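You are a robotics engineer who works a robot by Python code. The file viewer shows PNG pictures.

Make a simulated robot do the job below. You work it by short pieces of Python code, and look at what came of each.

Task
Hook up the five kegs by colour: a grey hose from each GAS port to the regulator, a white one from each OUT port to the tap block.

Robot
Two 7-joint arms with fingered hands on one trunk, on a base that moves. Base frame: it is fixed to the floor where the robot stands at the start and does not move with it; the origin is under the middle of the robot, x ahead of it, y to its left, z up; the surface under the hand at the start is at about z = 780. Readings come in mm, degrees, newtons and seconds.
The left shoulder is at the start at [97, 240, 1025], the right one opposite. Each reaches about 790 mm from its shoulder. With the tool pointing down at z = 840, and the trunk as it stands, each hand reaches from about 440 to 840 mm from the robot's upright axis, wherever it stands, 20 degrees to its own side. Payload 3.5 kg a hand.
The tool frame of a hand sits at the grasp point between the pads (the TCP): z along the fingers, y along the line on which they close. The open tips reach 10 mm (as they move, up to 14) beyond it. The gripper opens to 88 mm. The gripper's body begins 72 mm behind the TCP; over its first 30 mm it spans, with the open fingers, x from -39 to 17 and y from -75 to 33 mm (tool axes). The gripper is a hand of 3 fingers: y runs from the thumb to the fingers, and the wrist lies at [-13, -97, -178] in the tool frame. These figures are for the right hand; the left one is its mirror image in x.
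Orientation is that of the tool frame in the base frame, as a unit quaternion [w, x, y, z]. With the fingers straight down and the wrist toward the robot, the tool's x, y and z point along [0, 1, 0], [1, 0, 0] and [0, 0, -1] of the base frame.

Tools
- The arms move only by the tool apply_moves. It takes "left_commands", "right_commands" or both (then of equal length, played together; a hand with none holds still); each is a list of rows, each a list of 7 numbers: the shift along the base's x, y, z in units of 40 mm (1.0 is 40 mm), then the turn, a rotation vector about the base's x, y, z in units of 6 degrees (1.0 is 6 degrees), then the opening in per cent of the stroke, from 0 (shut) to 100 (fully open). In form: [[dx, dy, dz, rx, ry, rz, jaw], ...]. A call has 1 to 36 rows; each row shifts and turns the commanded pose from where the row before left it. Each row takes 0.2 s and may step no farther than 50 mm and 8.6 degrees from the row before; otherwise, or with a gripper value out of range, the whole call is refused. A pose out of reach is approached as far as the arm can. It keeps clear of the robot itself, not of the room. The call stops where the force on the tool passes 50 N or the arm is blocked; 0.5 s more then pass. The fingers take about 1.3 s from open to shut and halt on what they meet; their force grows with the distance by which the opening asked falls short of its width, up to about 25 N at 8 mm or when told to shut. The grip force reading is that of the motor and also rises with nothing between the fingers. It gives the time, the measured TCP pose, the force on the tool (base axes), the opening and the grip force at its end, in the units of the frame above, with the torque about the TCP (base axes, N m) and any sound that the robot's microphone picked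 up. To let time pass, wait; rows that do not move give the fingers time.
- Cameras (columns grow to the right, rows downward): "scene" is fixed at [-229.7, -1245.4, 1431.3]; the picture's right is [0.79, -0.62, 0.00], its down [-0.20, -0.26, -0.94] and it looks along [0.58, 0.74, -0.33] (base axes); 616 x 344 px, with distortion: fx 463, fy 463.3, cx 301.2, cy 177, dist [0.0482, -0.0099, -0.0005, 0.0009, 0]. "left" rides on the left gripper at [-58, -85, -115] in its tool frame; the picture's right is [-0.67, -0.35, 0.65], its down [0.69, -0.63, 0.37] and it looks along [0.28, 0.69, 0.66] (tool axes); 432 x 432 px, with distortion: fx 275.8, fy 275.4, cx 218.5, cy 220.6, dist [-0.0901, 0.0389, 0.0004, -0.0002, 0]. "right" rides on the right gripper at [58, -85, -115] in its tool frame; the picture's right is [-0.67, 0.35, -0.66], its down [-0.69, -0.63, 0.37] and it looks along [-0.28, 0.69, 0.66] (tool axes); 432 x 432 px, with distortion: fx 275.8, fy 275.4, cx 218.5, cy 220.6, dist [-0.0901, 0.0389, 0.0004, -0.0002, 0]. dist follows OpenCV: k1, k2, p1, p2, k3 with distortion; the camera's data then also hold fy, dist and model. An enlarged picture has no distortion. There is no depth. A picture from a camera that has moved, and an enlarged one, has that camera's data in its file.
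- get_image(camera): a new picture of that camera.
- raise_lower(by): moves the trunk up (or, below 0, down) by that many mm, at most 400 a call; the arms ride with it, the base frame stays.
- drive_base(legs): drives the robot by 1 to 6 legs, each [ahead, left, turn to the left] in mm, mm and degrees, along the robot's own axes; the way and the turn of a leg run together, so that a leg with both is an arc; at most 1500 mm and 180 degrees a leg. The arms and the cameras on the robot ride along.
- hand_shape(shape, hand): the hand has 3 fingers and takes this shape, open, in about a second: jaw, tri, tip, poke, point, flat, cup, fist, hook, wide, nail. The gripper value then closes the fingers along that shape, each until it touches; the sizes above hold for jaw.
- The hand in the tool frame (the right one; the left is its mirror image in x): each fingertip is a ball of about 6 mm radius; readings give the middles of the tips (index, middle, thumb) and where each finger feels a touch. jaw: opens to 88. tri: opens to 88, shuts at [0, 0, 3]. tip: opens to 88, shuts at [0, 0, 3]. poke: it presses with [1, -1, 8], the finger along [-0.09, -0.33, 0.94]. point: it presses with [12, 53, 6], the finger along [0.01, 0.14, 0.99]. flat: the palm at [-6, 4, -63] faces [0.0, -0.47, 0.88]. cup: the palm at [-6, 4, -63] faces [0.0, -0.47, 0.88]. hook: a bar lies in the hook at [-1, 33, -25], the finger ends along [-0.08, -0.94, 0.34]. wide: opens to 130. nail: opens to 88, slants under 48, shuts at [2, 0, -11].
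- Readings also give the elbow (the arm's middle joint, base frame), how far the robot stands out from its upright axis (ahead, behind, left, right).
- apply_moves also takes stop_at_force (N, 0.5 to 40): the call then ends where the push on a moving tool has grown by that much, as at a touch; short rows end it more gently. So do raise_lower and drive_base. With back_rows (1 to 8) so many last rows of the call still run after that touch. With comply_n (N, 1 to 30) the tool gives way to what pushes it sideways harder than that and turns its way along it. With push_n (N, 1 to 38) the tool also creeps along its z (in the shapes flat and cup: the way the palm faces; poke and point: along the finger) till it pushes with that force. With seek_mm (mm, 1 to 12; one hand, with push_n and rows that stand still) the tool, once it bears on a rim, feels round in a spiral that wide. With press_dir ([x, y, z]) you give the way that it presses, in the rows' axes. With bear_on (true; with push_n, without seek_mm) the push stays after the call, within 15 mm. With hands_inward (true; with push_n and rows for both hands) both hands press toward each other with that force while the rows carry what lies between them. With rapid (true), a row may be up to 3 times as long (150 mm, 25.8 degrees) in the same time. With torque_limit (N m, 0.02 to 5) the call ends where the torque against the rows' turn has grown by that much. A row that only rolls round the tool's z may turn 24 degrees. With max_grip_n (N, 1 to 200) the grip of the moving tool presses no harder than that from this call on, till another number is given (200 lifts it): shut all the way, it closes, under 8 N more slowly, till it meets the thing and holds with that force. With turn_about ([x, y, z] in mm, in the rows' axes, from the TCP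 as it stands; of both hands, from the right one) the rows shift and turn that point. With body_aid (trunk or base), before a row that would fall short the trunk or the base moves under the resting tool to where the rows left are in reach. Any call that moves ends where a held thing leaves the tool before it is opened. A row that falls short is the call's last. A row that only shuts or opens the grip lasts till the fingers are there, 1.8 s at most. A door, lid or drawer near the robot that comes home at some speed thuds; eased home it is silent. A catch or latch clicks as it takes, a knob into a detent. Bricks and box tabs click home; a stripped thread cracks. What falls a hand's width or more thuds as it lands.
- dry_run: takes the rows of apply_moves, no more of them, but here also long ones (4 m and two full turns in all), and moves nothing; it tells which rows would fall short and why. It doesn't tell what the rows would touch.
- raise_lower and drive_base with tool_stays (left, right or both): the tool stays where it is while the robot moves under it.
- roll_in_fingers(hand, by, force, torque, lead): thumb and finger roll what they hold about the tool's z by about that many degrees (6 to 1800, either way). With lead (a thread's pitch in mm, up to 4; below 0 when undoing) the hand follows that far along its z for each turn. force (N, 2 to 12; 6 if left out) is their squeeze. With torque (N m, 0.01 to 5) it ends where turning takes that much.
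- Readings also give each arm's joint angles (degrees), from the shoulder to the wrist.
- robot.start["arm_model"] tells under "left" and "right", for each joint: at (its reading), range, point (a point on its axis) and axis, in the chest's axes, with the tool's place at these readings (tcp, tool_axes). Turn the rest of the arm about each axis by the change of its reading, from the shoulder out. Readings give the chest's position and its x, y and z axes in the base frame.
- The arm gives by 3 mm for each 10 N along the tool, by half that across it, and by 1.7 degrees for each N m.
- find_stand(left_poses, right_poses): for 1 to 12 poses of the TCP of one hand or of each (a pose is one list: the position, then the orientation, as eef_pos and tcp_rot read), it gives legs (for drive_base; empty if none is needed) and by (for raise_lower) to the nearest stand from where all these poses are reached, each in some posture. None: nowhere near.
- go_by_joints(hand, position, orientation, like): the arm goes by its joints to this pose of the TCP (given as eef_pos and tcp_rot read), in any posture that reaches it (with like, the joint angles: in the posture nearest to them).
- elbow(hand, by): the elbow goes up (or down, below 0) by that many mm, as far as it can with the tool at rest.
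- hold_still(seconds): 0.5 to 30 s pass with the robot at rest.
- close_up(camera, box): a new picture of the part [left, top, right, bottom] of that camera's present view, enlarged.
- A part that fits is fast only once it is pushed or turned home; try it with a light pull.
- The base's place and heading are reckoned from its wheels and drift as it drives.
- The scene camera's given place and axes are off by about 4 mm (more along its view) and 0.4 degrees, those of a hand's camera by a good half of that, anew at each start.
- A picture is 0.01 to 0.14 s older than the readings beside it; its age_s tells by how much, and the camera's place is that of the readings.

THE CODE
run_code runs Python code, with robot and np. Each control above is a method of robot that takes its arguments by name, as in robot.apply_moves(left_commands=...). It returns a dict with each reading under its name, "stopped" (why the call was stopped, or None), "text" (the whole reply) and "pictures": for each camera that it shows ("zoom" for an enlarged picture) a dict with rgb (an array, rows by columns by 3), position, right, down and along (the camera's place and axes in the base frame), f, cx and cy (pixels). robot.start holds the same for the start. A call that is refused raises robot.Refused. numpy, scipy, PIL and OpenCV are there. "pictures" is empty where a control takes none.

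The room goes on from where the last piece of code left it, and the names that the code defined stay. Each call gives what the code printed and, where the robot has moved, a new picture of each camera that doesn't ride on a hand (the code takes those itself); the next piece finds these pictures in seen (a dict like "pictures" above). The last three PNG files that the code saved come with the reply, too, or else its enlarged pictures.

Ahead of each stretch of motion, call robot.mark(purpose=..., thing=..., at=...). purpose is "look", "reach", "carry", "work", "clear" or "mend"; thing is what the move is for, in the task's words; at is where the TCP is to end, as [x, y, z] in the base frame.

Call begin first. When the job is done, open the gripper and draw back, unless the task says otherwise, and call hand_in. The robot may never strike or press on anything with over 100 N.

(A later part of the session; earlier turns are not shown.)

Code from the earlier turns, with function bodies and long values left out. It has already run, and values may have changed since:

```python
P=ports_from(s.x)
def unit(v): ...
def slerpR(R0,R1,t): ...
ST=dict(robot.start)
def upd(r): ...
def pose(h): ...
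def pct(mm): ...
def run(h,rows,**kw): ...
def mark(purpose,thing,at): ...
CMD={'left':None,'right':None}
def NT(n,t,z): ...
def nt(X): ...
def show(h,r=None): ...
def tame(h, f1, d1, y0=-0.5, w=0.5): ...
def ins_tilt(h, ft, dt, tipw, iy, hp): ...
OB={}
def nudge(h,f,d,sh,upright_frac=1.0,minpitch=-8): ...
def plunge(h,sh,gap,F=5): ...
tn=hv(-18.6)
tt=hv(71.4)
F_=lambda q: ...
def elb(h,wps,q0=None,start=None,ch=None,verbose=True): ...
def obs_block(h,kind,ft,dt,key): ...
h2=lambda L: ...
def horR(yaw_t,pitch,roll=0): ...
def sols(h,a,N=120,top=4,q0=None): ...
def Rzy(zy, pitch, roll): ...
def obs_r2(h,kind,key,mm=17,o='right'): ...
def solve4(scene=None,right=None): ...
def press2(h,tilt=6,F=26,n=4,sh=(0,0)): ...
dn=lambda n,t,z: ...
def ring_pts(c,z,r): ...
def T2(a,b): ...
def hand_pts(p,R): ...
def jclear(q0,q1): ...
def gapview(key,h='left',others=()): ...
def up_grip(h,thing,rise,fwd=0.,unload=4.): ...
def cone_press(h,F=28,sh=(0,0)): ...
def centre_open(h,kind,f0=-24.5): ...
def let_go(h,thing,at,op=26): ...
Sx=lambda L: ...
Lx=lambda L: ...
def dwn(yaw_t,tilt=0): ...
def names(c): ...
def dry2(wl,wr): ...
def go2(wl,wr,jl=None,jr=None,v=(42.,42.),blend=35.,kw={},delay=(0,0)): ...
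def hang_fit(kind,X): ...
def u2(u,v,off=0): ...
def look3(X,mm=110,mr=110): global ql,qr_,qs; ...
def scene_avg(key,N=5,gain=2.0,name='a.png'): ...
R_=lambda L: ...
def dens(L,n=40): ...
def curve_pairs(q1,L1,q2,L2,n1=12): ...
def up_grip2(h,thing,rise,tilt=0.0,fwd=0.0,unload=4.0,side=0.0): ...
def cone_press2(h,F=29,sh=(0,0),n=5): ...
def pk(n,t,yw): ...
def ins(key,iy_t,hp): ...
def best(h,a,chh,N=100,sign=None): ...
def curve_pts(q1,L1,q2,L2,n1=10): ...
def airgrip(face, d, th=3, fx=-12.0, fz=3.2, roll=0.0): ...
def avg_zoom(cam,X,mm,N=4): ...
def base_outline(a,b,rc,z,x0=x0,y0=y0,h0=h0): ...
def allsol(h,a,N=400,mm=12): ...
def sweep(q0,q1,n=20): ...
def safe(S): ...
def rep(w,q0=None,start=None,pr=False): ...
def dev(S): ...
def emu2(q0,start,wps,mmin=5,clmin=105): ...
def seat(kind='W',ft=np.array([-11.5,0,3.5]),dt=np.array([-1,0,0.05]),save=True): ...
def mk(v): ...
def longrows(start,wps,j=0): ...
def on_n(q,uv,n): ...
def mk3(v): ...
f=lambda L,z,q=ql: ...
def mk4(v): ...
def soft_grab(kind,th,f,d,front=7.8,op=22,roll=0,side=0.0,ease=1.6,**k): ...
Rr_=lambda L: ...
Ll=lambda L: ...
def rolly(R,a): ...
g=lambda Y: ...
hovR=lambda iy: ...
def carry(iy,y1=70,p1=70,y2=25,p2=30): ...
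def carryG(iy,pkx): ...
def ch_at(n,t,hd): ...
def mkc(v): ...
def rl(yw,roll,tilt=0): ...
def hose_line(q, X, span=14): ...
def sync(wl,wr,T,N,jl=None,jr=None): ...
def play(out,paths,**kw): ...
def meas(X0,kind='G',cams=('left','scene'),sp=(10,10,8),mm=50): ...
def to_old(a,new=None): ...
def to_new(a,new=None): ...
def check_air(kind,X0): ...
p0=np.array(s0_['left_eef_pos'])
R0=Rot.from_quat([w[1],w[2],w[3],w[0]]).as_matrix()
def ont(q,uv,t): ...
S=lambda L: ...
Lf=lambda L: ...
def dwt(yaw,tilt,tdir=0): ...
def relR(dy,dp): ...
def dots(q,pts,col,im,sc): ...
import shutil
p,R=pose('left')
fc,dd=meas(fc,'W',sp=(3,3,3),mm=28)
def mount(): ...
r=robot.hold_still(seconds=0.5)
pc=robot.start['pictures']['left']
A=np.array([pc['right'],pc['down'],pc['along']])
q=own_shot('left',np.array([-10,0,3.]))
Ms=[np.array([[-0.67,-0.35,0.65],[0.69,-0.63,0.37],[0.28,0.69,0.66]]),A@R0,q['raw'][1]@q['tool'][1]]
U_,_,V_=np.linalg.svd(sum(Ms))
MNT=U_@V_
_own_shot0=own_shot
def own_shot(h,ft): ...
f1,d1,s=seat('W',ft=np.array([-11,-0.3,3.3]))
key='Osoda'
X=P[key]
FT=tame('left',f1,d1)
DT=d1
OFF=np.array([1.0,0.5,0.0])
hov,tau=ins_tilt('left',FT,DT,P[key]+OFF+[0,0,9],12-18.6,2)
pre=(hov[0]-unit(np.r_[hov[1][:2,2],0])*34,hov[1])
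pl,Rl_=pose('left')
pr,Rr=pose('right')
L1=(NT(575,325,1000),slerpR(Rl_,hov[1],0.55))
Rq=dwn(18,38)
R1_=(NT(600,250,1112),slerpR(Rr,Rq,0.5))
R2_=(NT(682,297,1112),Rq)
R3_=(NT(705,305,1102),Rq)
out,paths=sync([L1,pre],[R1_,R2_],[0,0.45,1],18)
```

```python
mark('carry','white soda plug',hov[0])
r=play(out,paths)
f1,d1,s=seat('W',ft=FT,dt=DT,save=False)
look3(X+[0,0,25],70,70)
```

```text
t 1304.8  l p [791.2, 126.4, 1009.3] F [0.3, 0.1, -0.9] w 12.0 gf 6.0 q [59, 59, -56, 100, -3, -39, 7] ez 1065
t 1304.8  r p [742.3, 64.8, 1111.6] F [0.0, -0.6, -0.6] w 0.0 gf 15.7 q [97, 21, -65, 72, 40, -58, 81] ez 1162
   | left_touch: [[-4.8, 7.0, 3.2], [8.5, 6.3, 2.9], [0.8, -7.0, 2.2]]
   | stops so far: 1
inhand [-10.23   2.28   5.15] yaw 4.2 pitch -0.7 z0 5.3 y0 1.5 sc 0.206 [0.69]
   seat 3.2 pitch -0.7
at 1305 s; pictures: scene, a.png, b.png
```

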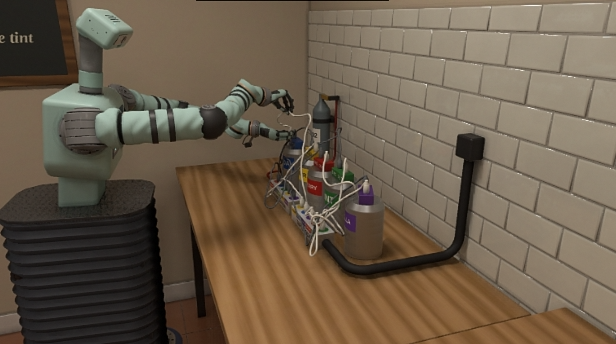

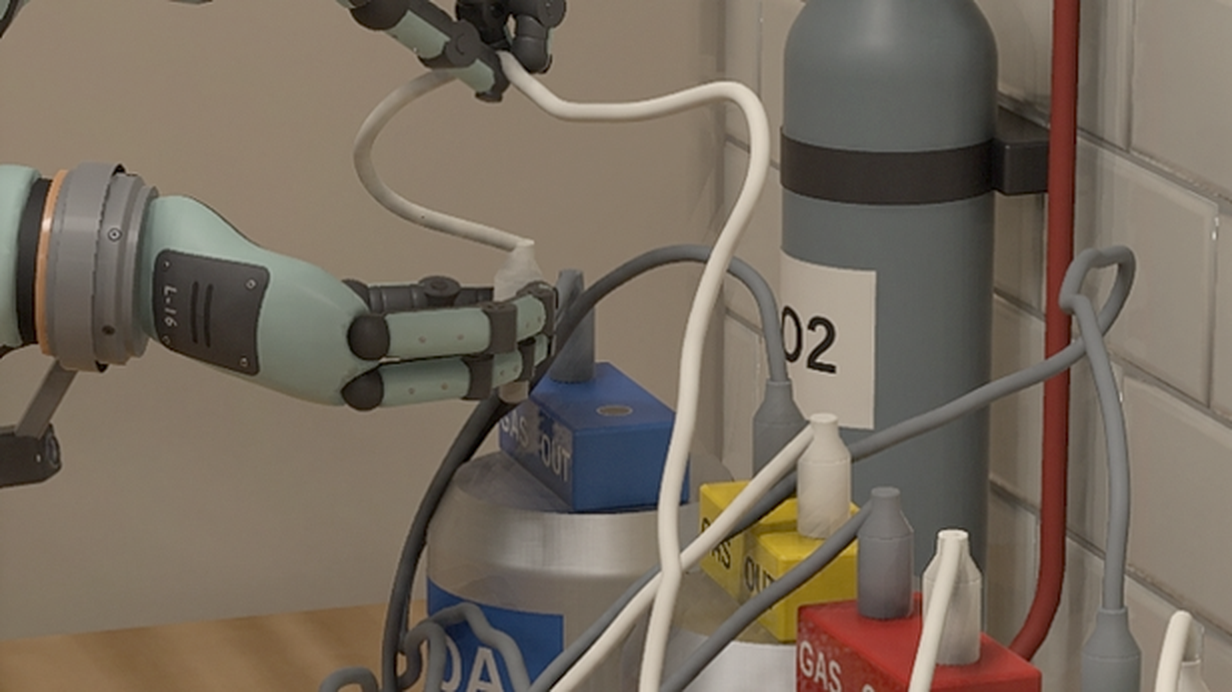

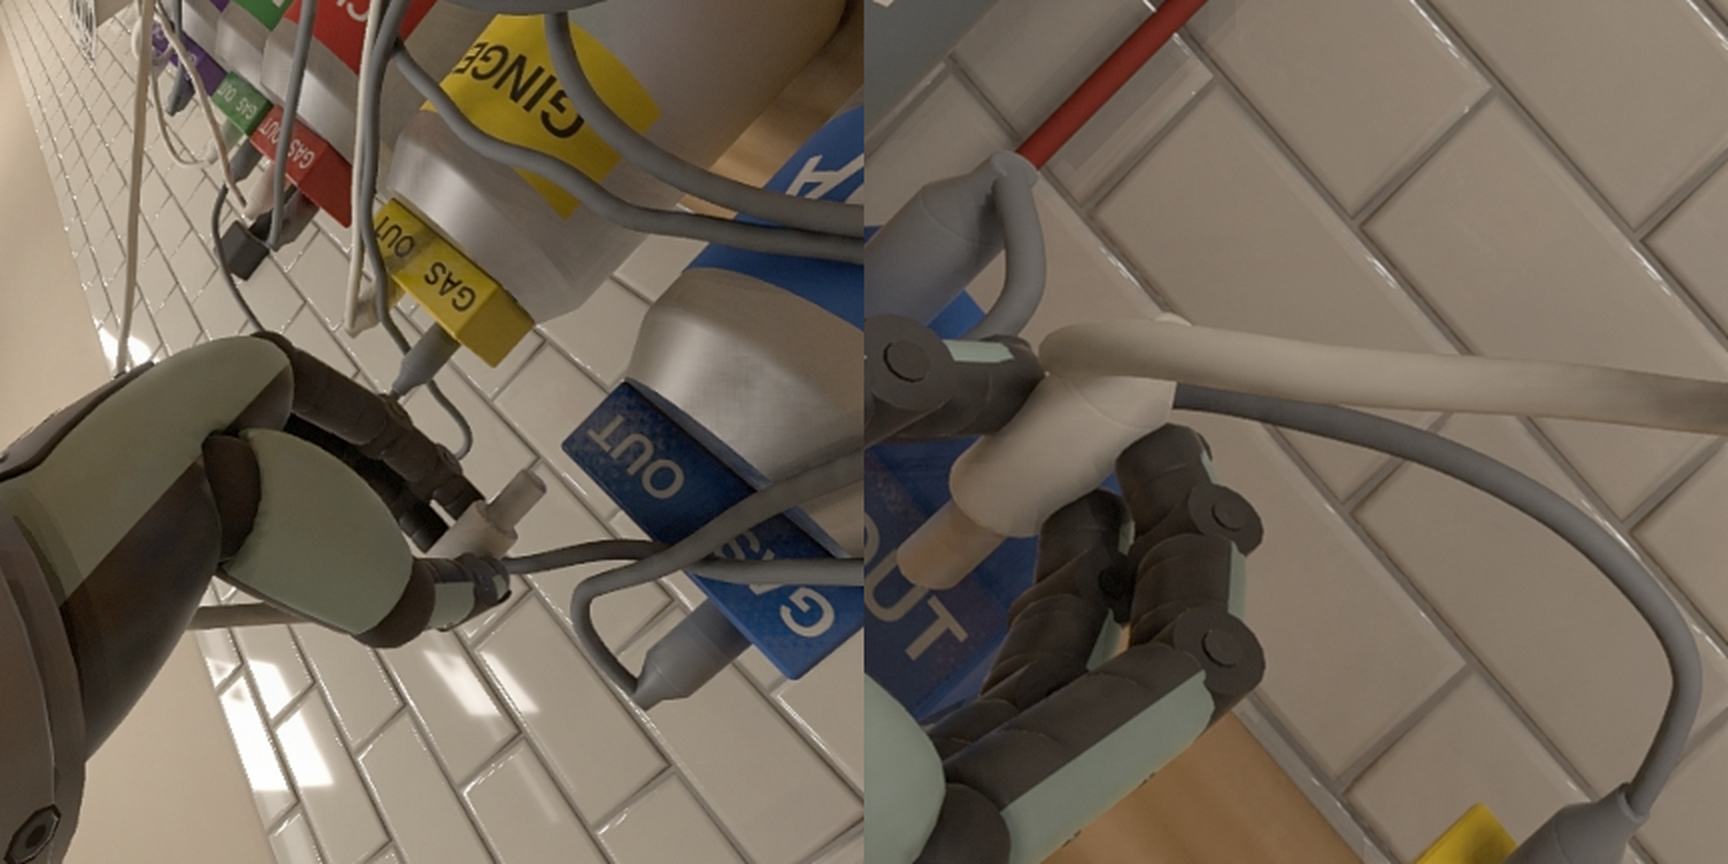

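```python
FT=tame('left',f1,d1); DT=d1
hov,tau=ins_tilt('left',FT,DT,P[key]+OFF+[0,0,8],12-18.6,1.5)
r=go2([hov],[R3_],v=(8.,8.),blend=5,kw=dict(stop_at_force=3))
r=robot.hold_still(seconds=0.5); upd(r); show('left')
f2,d1=obs_block('left','W',FT,DT,key); obs_r2('left','W',key,mm=25)
```

```text
t 1306.9  l p [824.4, 123.2, 1008.3] F [0.0, -1.0, 0.2] w 12.0 gf 5.8 q [61, 57, -56, 92, -6, -32, 6] ez 1064
t 1306.9  r p [767.6, 65.0, 1102.3] F [-0.1, -1.0, -0.4] w 0.0 gf 15.6 q [98, 16, -66, 62, 39, -51, 77] ez 1164
   | left_touch: [[-5.7, 7.0, 2.8], [8.6, 5.5, 2.6], [0.6, -7.6, 1.8]]
   | stops so far: 1
rows 7
t 1307.4  l p [824.5, 123.3, 1008.4] F [-0.5, 0.0, -0.7] w 12.0 gf 5.7 q [61, 57, -56, 92, -6, -32, 6] ez 1064
inhand [-9.77  2.86  5.63] yaw 3.4 pitch -2.1 z0 6.0 y0 2.3 sc 0.215 [0.69]
dir [-0.068, 0.024, -0.997]
head: left -0.8 (0.42) right 2.4 (0.24) -> 1.4 dz -0.4
tip-port model [-0.9 -0.7  7.5] pitch 1.9
scene: tip px [367. 371.] hole px [370. 467.]
right: tip px [426. 356.] hole px [317. 441.]
at 1307 s; pictures: scene, a.png, b.png
```

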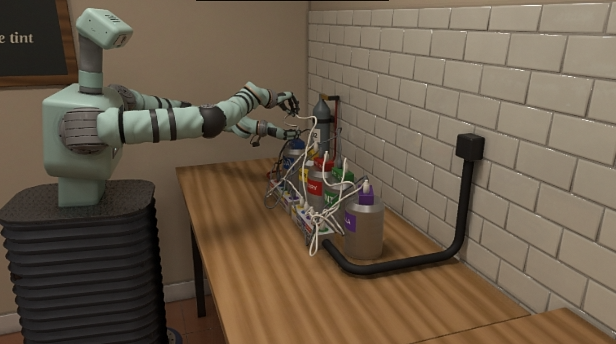

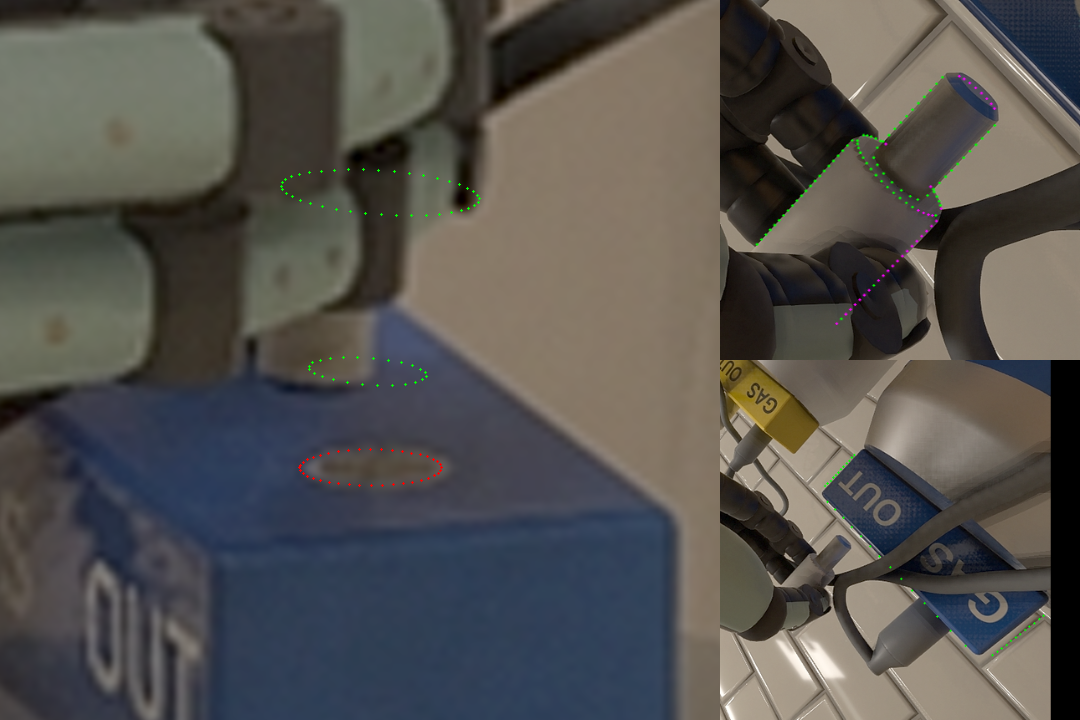

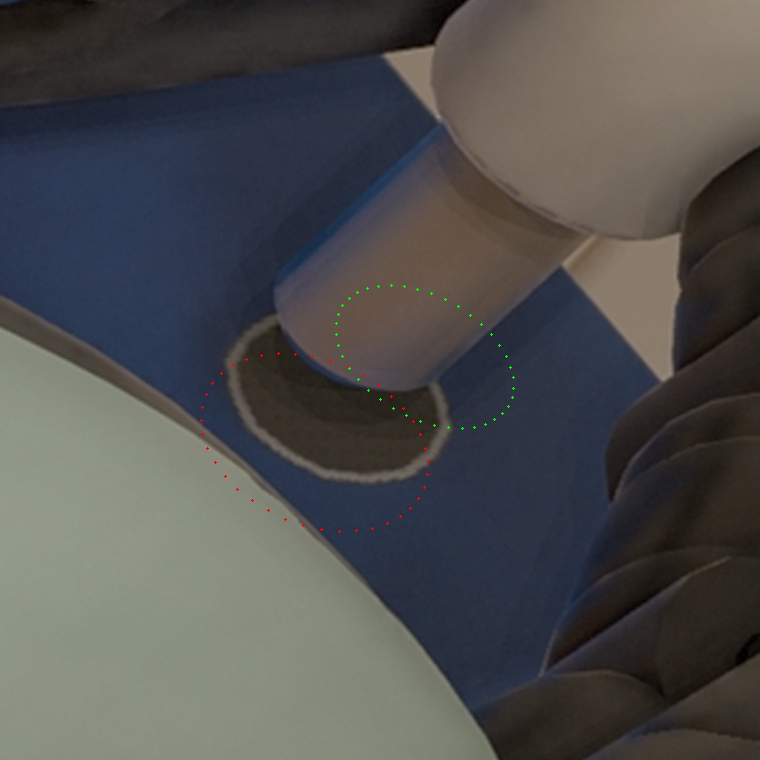

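```python
def direct(sc,rt):
    A=np.vstack([OB['Js']/12,OB['Jr']/12]); y=np.r_[(np.array(sc[0])-sc[1])/12,(np.array(rt[0])-rt[1])/2/12]
    e0=np.linalg.lstsq(A,y,rcond=None)[0]; ed=e0+[0,0,-0.8]; print('direct',ed.round(1),'n,t',(ed@tn).round(1),(ed@tt).round(1),'err',(A@e0-y).round(2)); return ed
sc_=((315,372),(376,468)); rt_=((364,321),(340.5,394))
x,e=solve4(scene=sc_,right=rt_); ed=direct(sc_,rt_)
print('seat',f2,d1)
```

```text
resid [-4.4  2.3  0.3] fit err [ 0.1 -0.1 -0.2 -0.1  0.2  0.2] tip-hole [-5.3  1.6  7.8]
direct [-4.8  1.8  7.6] n,t -5.2 0.2 err [-0.03  0.03  0.04 -0.03]
seat [-10.53   1.47   3.72] [-1.    0.06 -0.04]
at 1307 s; pictures: none, as the robot has not moved
```

```python
em=(e+ed)/2
nudge('left',f2,d1,[-em[0],-em[1],-2.0],upright_frac=0.8,minpitch=-1.5)
OFF=OFF-x
r=robot.hold_still(seconds=0.5); upd(r); show('left')
f2,d1=obs_block('left','W',f2,d1,key); obs_r2('left','W',key,mm=25)
```

```text
t 1308.3  l p [827.5, 121.8, 1006.5] F [0.1, 0.2, 0.5] w 11.9 gf 6.0 q [57, 54, -52, 90, -15, -30, 7] ez 1044
   | left_touch: [[-4.7, 6.8, 3.2], [8.5, 5.2, 2.6], [1.1, -7.5, 2.1]]
   | stops so far: 1
t 1308.8  l p [827.6, 121.7, 1006.5] F [0.0, -0.1, -0.5] w 11.9 gf 5.9 q [57, 54, -52, 90, -15, -30, 7] ez 1044
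inhand [-9.73  3.27  6.19] yaw 4.0 pitch -1.4 z0 6.4 y0 2.6 sc 0.215 [0.69]
dir [0.001, -0.006, -1.0]
head: left 1.2 (0.42) right 0.4 (0.22) -> 0.6 dz -0.2
tip-port model [-0.2 -1.   6.1] pitch -1.5
scene: tip px [376. 388.] hole px [370. 467.]
right: tip px [418. 371.] hole px [317. 441.]
at 1309 s; pictures: scene, a.png, b.png
```

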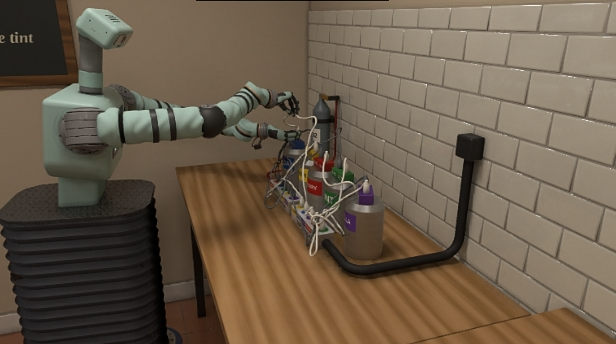

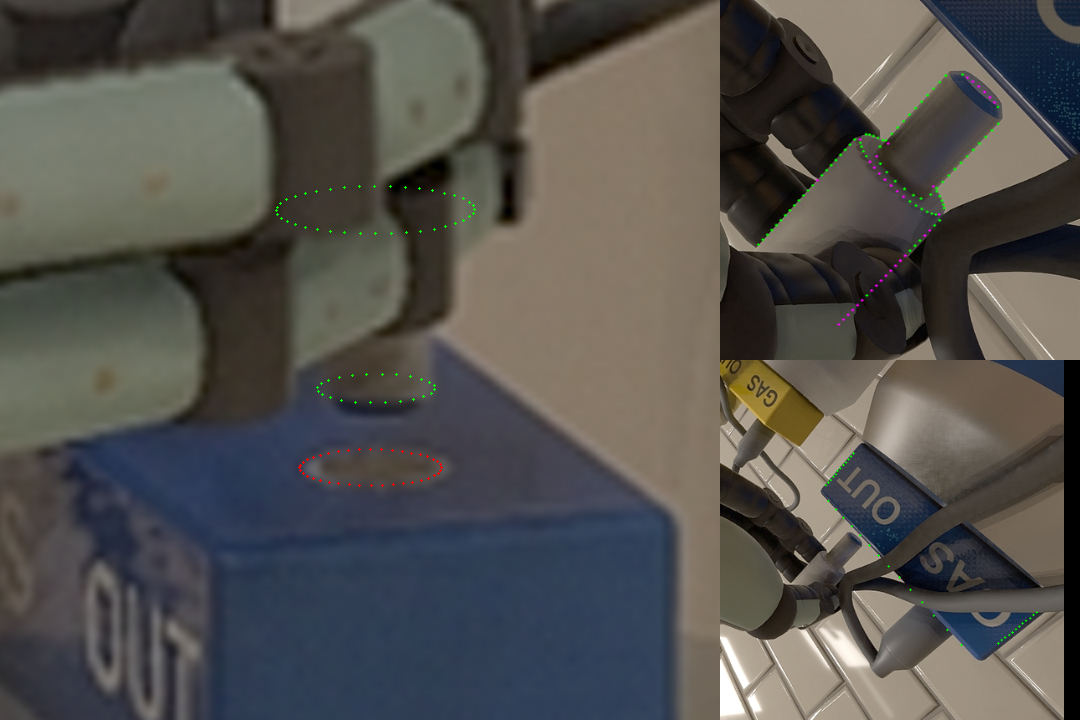

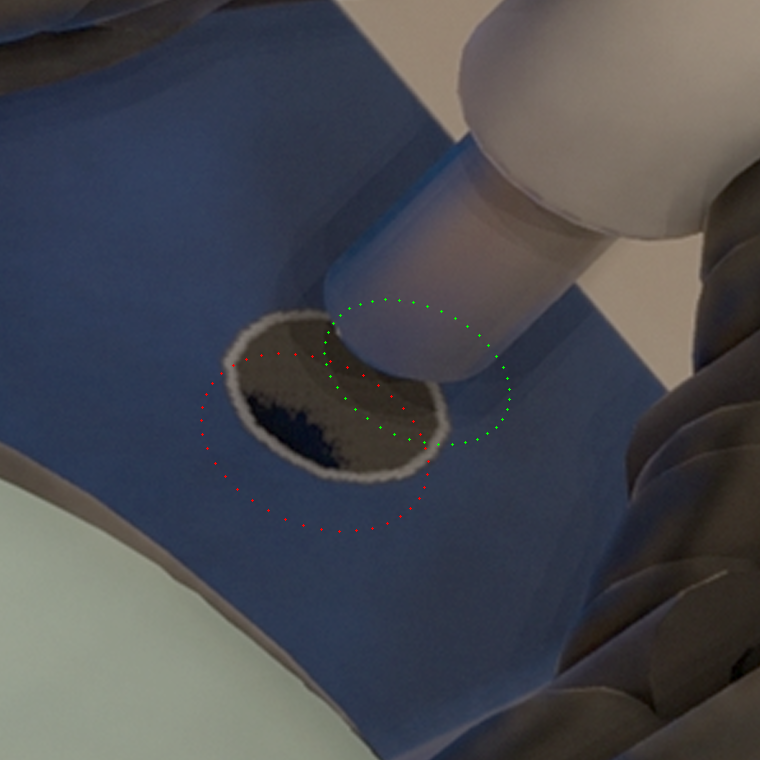

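```python
sc_=((376,392),(376,468)); rt_=((417,310),(337,396))
x,e=solve4(scene=sc_,right=rt_); ed=direct(sc_,rt_)
```

```text
resid [-0.8  0.3  0.1] fit err [ 0.4 -0.1 -0.4 -0.3  0.4  0.8] tip-hole [-1.  -0.8  6.2]
direct [0.4 0.3 5.5] n,t 0.2 0.4 err [ 0.07 -0.08 -0.09  0.07]
at 1309 s; pictures: none, as the robot has not moved
```

```python
mark('work','white soda plug into soda OUT port',pose('left')[0]-[0,0,20])
d=plunge('left',[-0.2,-0.2],5.6,F=4)
gapview(key,others=('right',))
f1,d1,s=seat('W',ft=f2,dt=d1,save=False)
```

```text
t 1310.6 stopped in row 6 (left hand): the force on the tool changed by as much as was asked; the commanded pose now lies on the row's line, as far along as the tool got l p [827.0, 120.8, 994.8] F [-0.1, -1.2, 1.4] w 12.1 gf 6.4 q [56, 53, -51, 88, -18, -29, 8] ez 1034
   | left_touch: [[-5.2, 7.4, 2.7], [10.0, 5.8, 3.1], [1.1, -8.3, 2.0]]
   | stops so far: 1
depth 6.1
inhand [-9.89  1.95  4.47] yaw 4.6 pitch -0.9 z0 4.6 y0 1.2 sc 0.182 [0.59]
   seat 3.0 pitch -0.9
at 1311 s; pictures: scene, a.png
```

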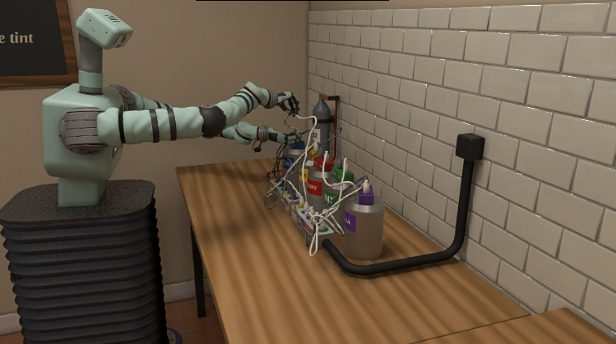

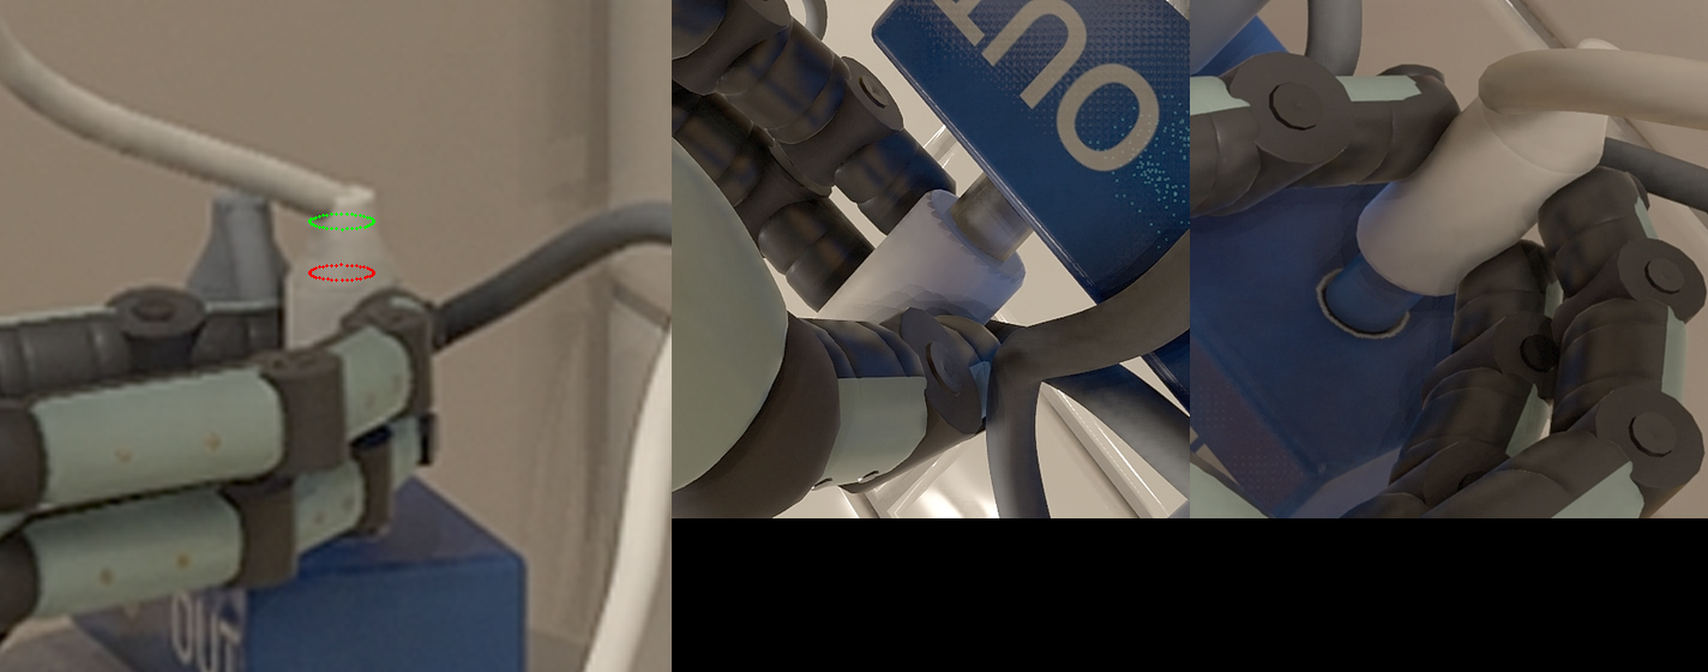

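```python
p,R=pose('left'); b=-unit(np.r_[R[:2,2],0])*0.5
sn=press2('left',tilt=2,F=14,n=3,sh=b[:2]); print(sn)
gapview(key,others=('right',))
```

```text
t 1311.9  l p [827.7, 121.1, 987.8] F [0.9, -0.4, 10.2] w 7.6 gf 25.1 q [56, 52, -51, 88, -16, -28, 8] ez 1038
   | left_touch: [[-2.9, 7.5, 2.5], [10.8, 6.8, 3.8], [4.2, -8.1, 1.4]]
   | stops so far: 1
False
at 1312 s; pictures: scene, a.png
```

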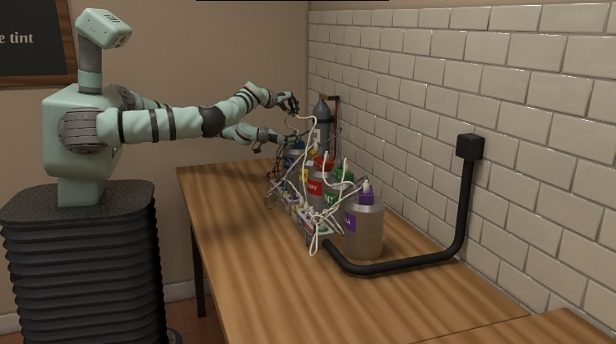

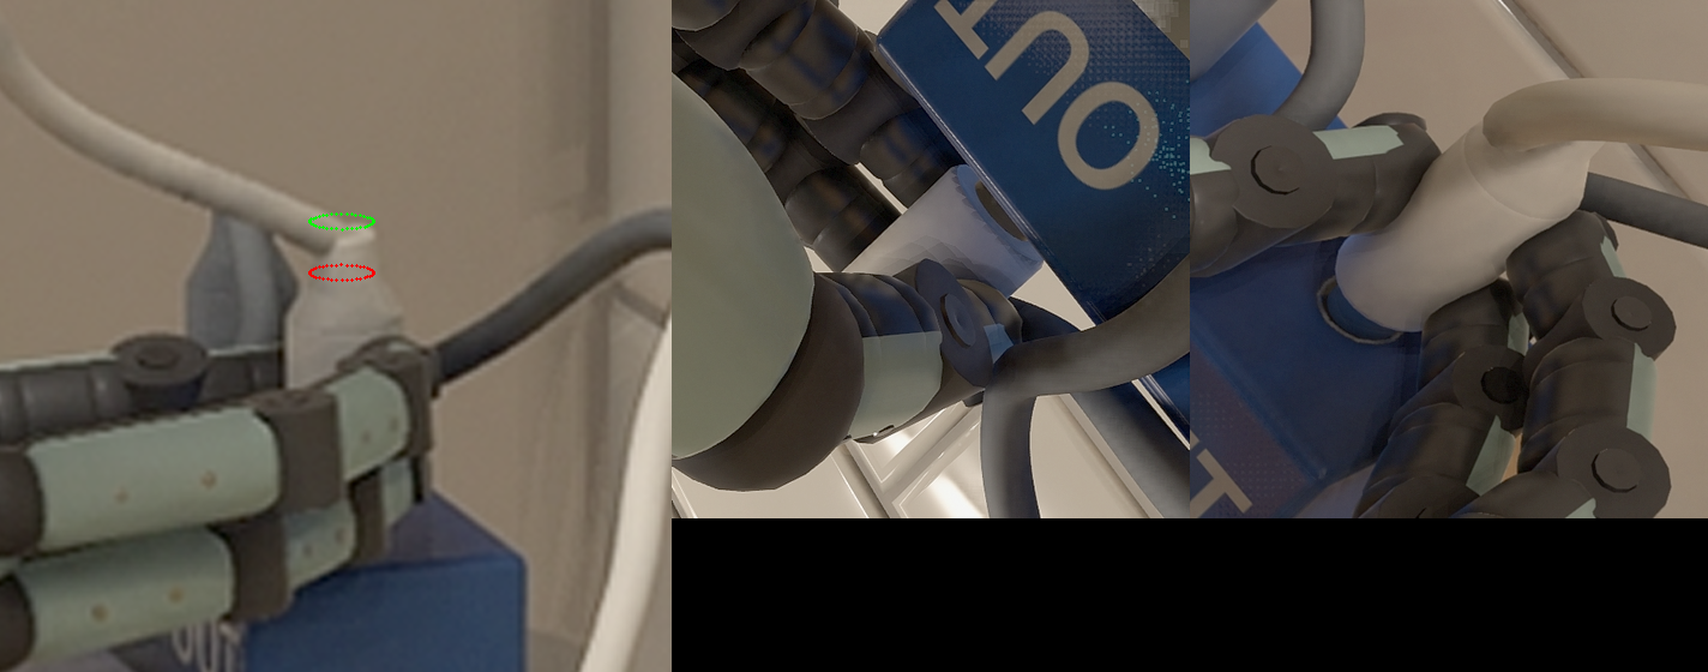

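```python
up_grip2('left','white soda plug into soda OUT port',26,tilt=0,fwd=1.0)
p,R=pose('left'); print(p-P[key])
fc4,dd=check_air('W',P[key]+OFF+[0,0,6.5]); print(fc4-P[key])
shutil.copy('a.png','b.png'); gapview(key,others=('right',))
```

```text
t 1313.4  l p [825.8, 120.9, 1011.4] F [-3.0, -2.5, -0.3] w 22.7 gf 0.0 q [59, 55, -53, 91, -9, -31, 6] ez 1056
   | stops so far: 1
rose [-1.9 -0.2 23.6] pitch 0.3
[-0.79 -1.95 36.82]
in tool [-30.1  -1.5   2.6] [-1.    0.04  0.05] 0.31 [[-5.1, 15.7, 3.0], [8.8, 15.5, 2.4], [-1.3, -15.5, 1.5]]
inhand [-31.79   1.31   6.16] yaw 2.4 pitch 1.3 z0 5.4 y0 -0.0 sc 0.210 [0.74]
   seat 5.5 pitch 1.3
[2.01 1.13 6.85]
at 1313 s; pictures: scene, b.png, a.png
```

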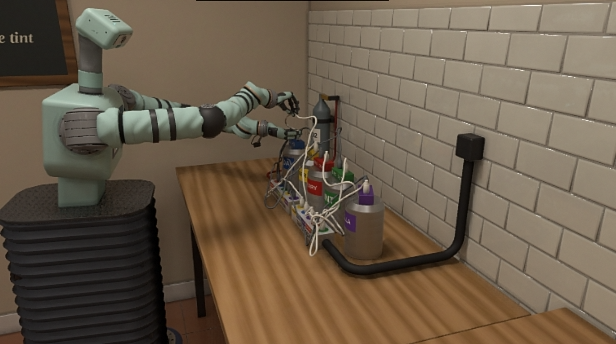

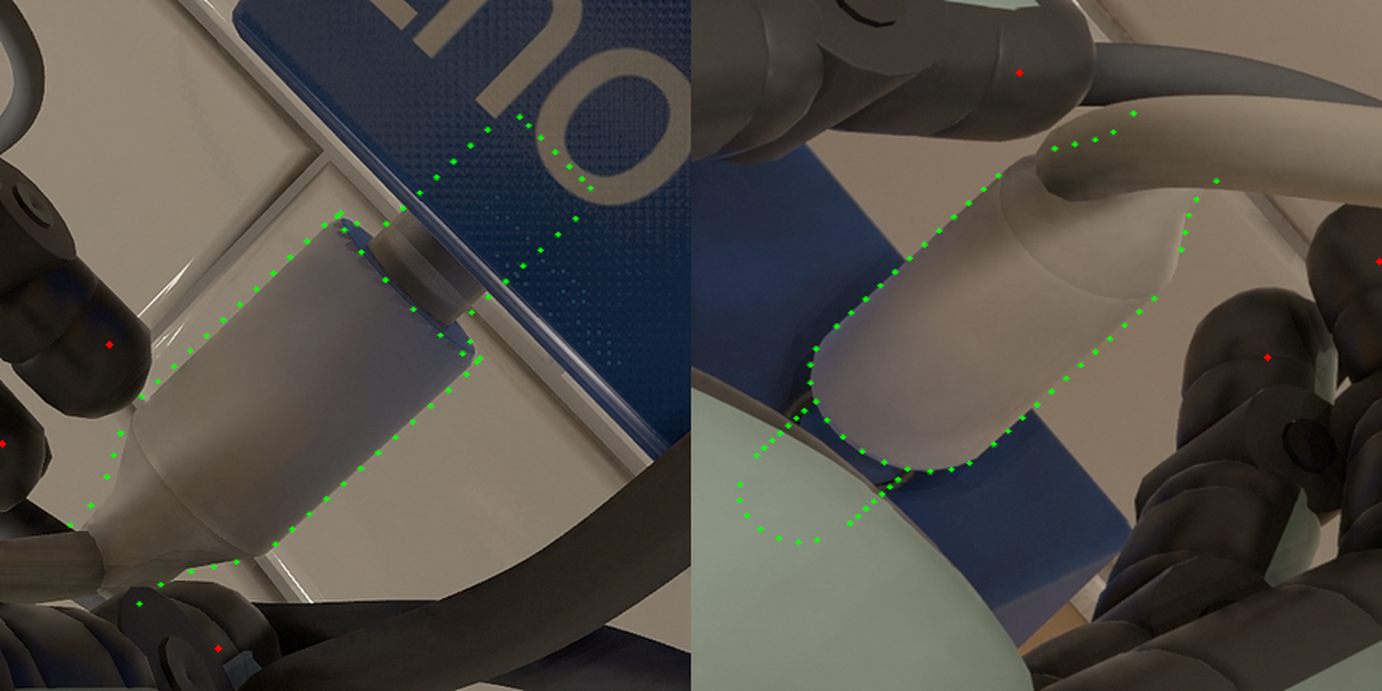

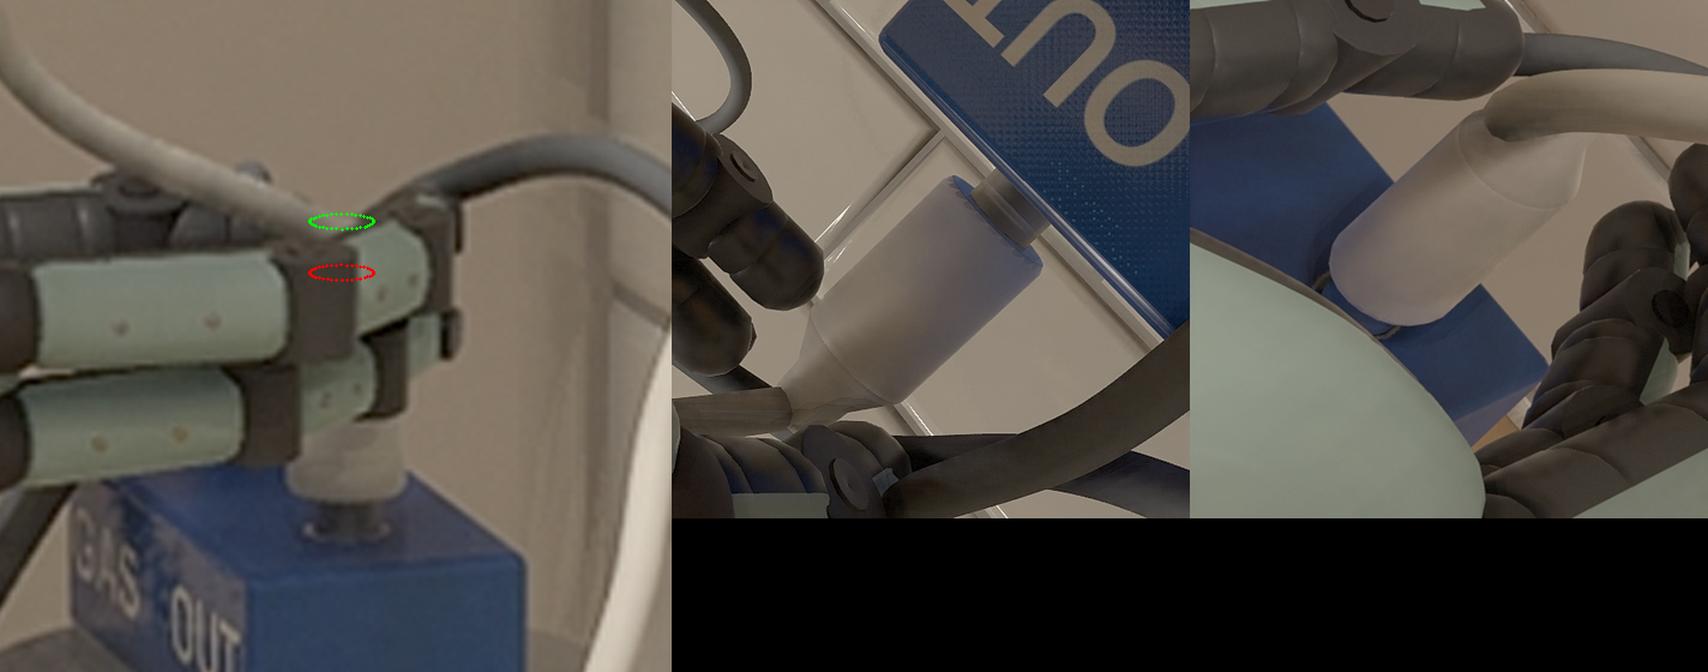

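```python
run('left',[[0,0,0.6/40,0,0,0,pct(17)],[0,0,0.4/40,0,0,0,pct(15)],[0,0,0,0,0,0,pct(15)]]); CMD['left']=None
p,R=pose('left'); print(p-P[key])
fc4,dd=check_air('W',fc4); print(fc4-P[key])
```

```text
t 1314.5  l p [827.5, 120.3, 1014.4] F [-1.1, -0.3, 0.1] w 12.9 gf 3.0 q [59, 56, -53, 90, -9, -30, 6] ez 1056
   | left_touch: [[-6.5, 5.7, 3.2], -, [-2.2, -4.6, 2.1]]
   | stops so far: 1
[ 0.91 -2.55 39.82]
in tool [-35.1  -1.3   5.3] [-1.    0.03  0.09] 0.25 [[-4.4, 11.1, 3.3], [9.3, 10.8, 1.8], [0.7, -9.1, 1.9]]
inhand [-38.94  -3.06   4.4 ] yaw -0.1 pitch 4.1 z0 1.6 y0 -3.0 sc 0.119 [0.33]
   seat 5.8 pitch 4.1
[6.43 0.34 4.81]
at 1314 s; pictures: scene, a.png
```

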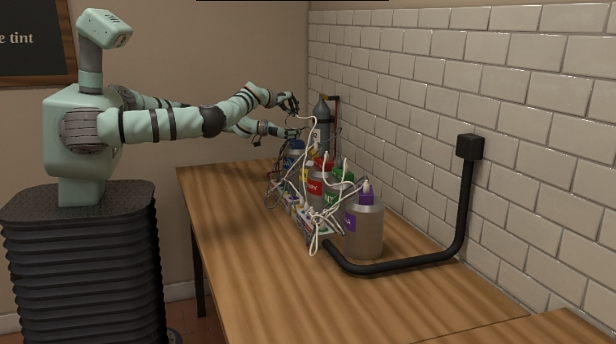

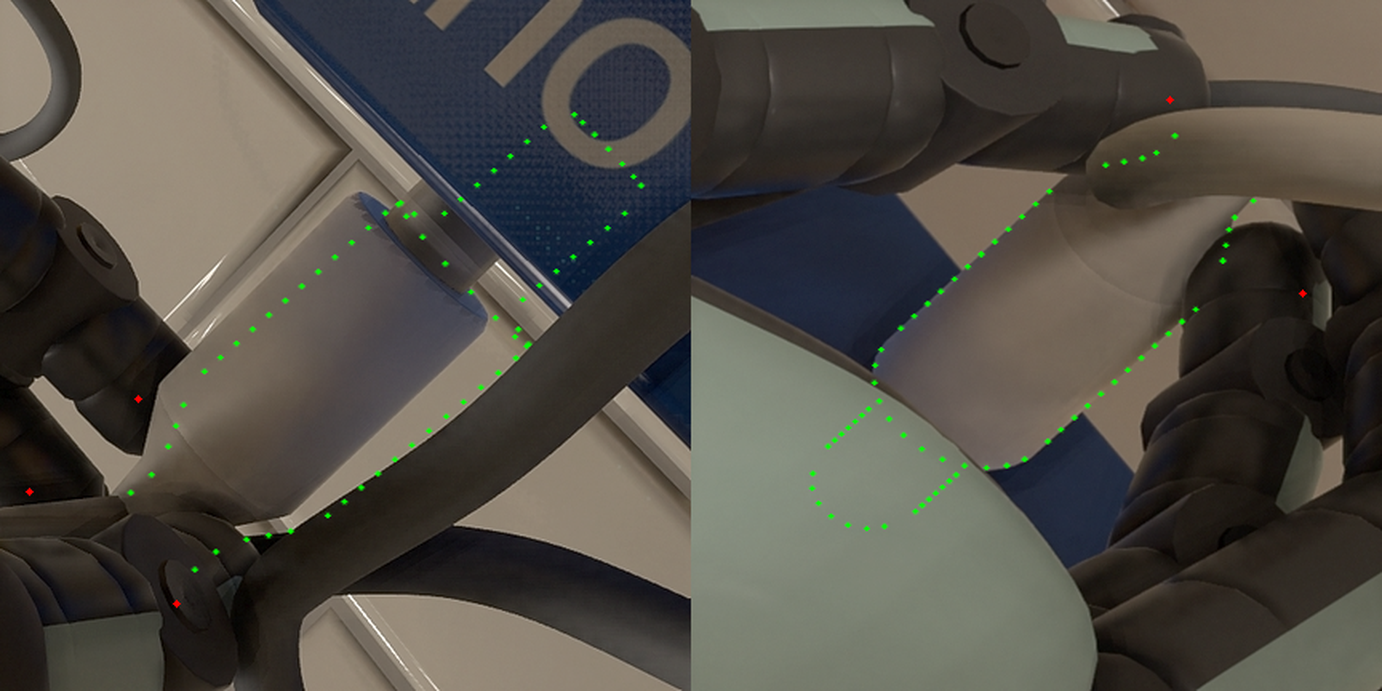

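```python
sn=cone_press2('left',F=29); print('snap',sn)
gapview(key,others=('right',))
```

```text
t 1315.4  l p [828.6, 122.1, 1015.0] F [0.2, 1.2, 1.3] w 5.9 gf 24.4 q [60, 56, -53, 90, -9, -30, 6] ez 1056
   | left_touch: [[-6.3, 7.2, 3.6], -, [-2.0, -2.0, 0.3]]
   | stops so far: 1
t 1317.2  l p [827.0, 120.8, 1011.1] F [-0.7, 0.0, 28.1] w 2.8 gf 24.6 q [58, 54, -52, 89, -13, -29, 6] ez 1047
   | left_touch: [[-4.7, 8.8, 4.1], -, [1.2, -3.3, 1.5]]
   | stops so far: 1
snap False
at 1317 s; pictures: scene, a.png
```

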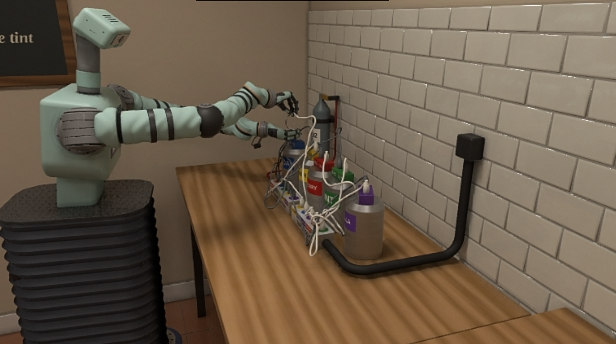

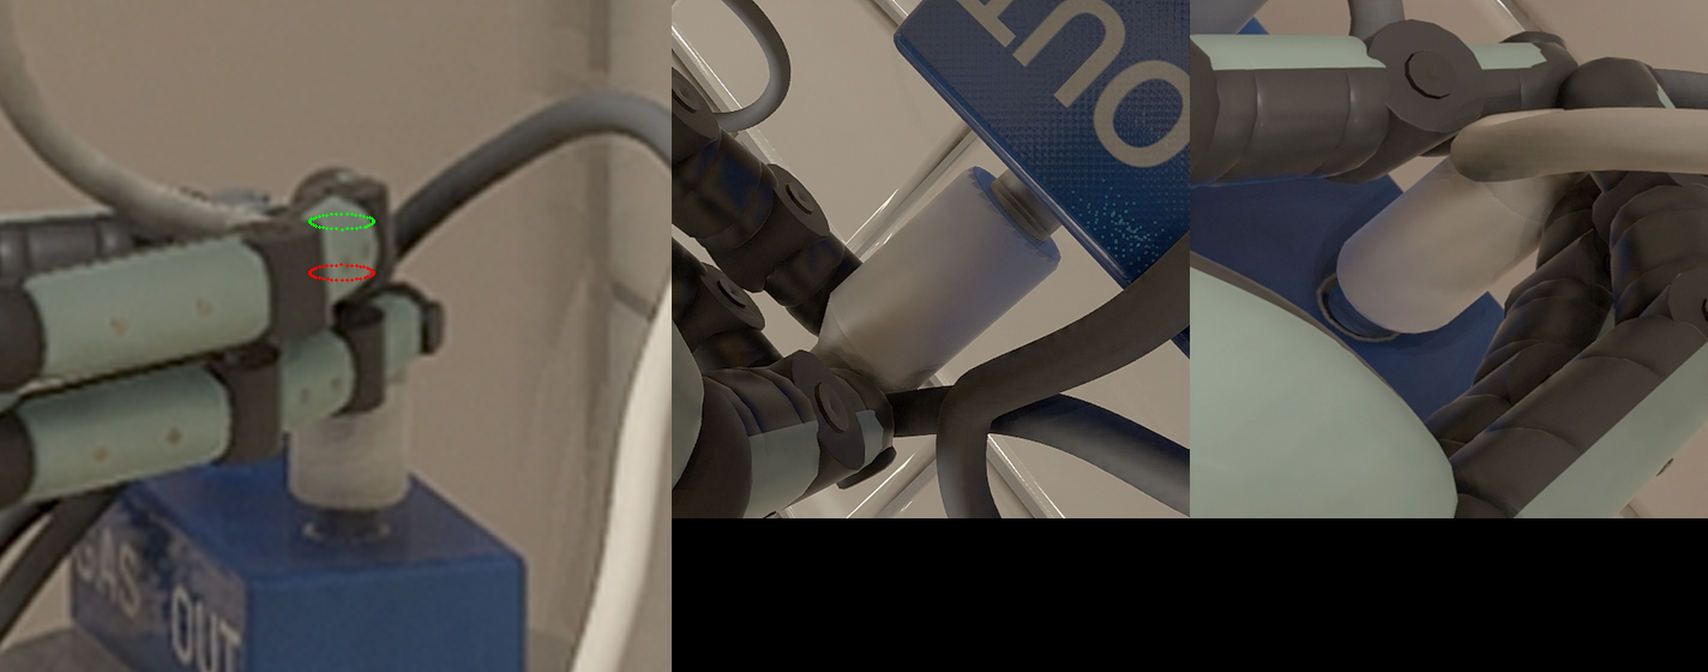

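```python
r=run('left',[[0]*7]*5,push_n=35,press_dir=[0,0,-1],max_grip_n=25); CMD['left']=None
print('snap' in r['text'])
gapview(key,others=('right',))
```

```text
t 1318.5  l p [826.8, 120.5, 1007.1] F [-1.2, -0.3, 30.0] w 0.3 gf 24.5 q [57, 53, -51, 88, -14, -28, 6] ez 1039
   | left_touch: [[-5.7, 7.9, 3.5], [7.0, 0.6, 0.8], [3.9, -2.6, 2.0]]
   | stops so far: 1
False
at 1319 s; pictures: scene, a.png
```

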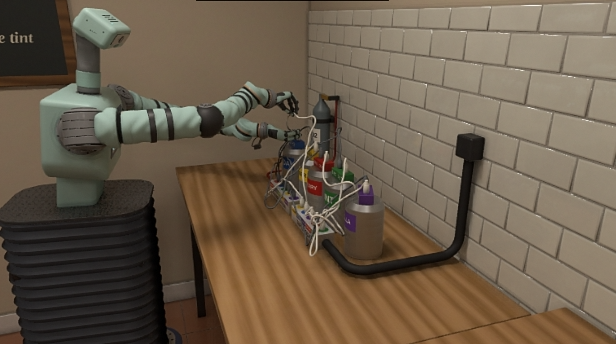

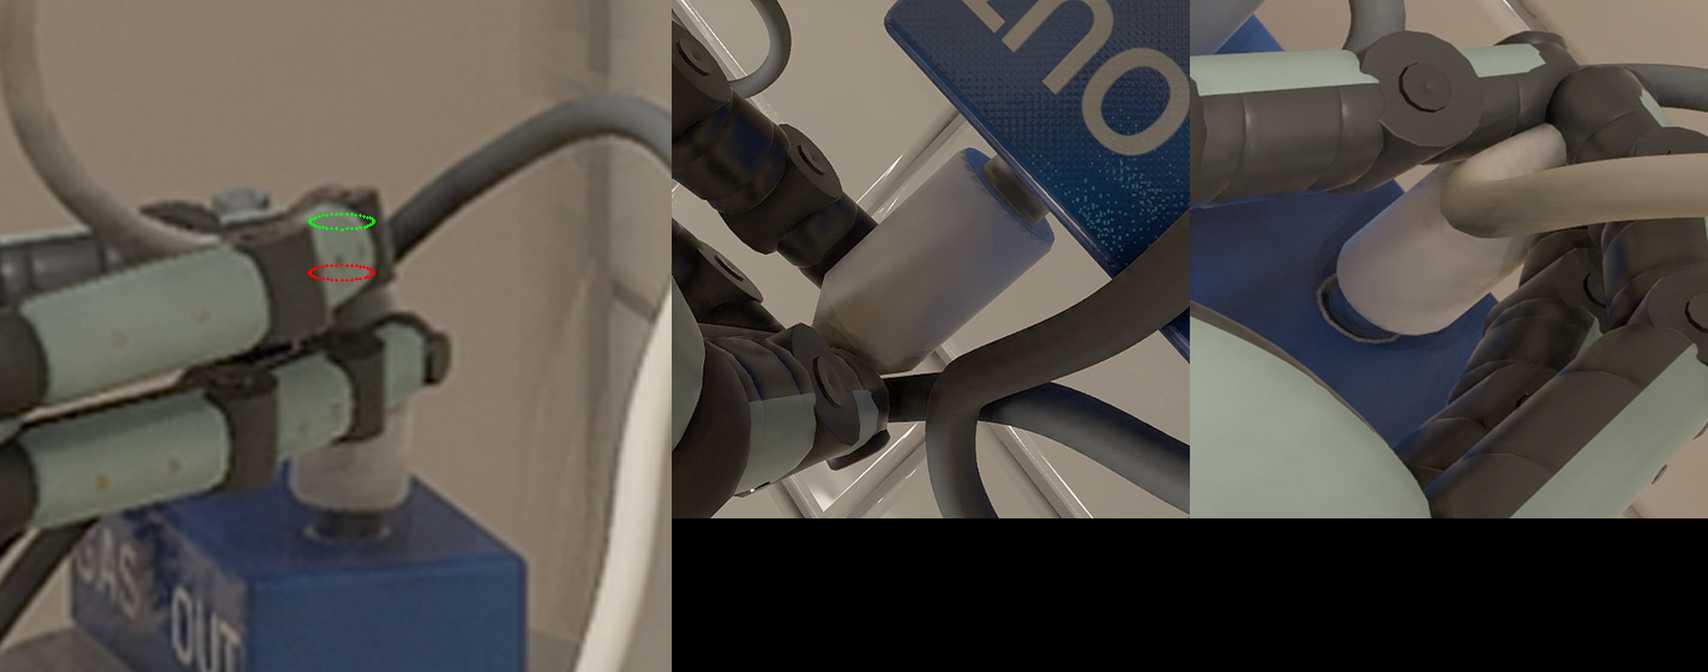

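```python
r=run('left',[[0]*7]*5,push_n=37,press_dir=[0,0,-1],max_grip_n=25); CMD['left']=None
print('snap' in r['text'], ST['left_fingertips'], ST['left_ft_torque'])
gapview(key,others=('right',))
```

```text
t 1319.7  l p [826.0, 122.1, 1005.5] F [-0.7, -0.6, 36.7] w 0.3 gf 24.9 q [57, 53, -51, 88, -15, -28, 7] ez 1042
   | left_touch: [[-5.0, 9.6, 4.5], [7.1, 0.4, 1.7], [4.3, -3.8, 1.6]]
   | stops so far: 1
False [[-5.2, 11.4, 5.0], [11.2, 0.5, 0.5], [6.2, -5.8, 0.2]] [-0.27, -0.06, 0.01]
at 1320 s; pictures: scene, a.png
```

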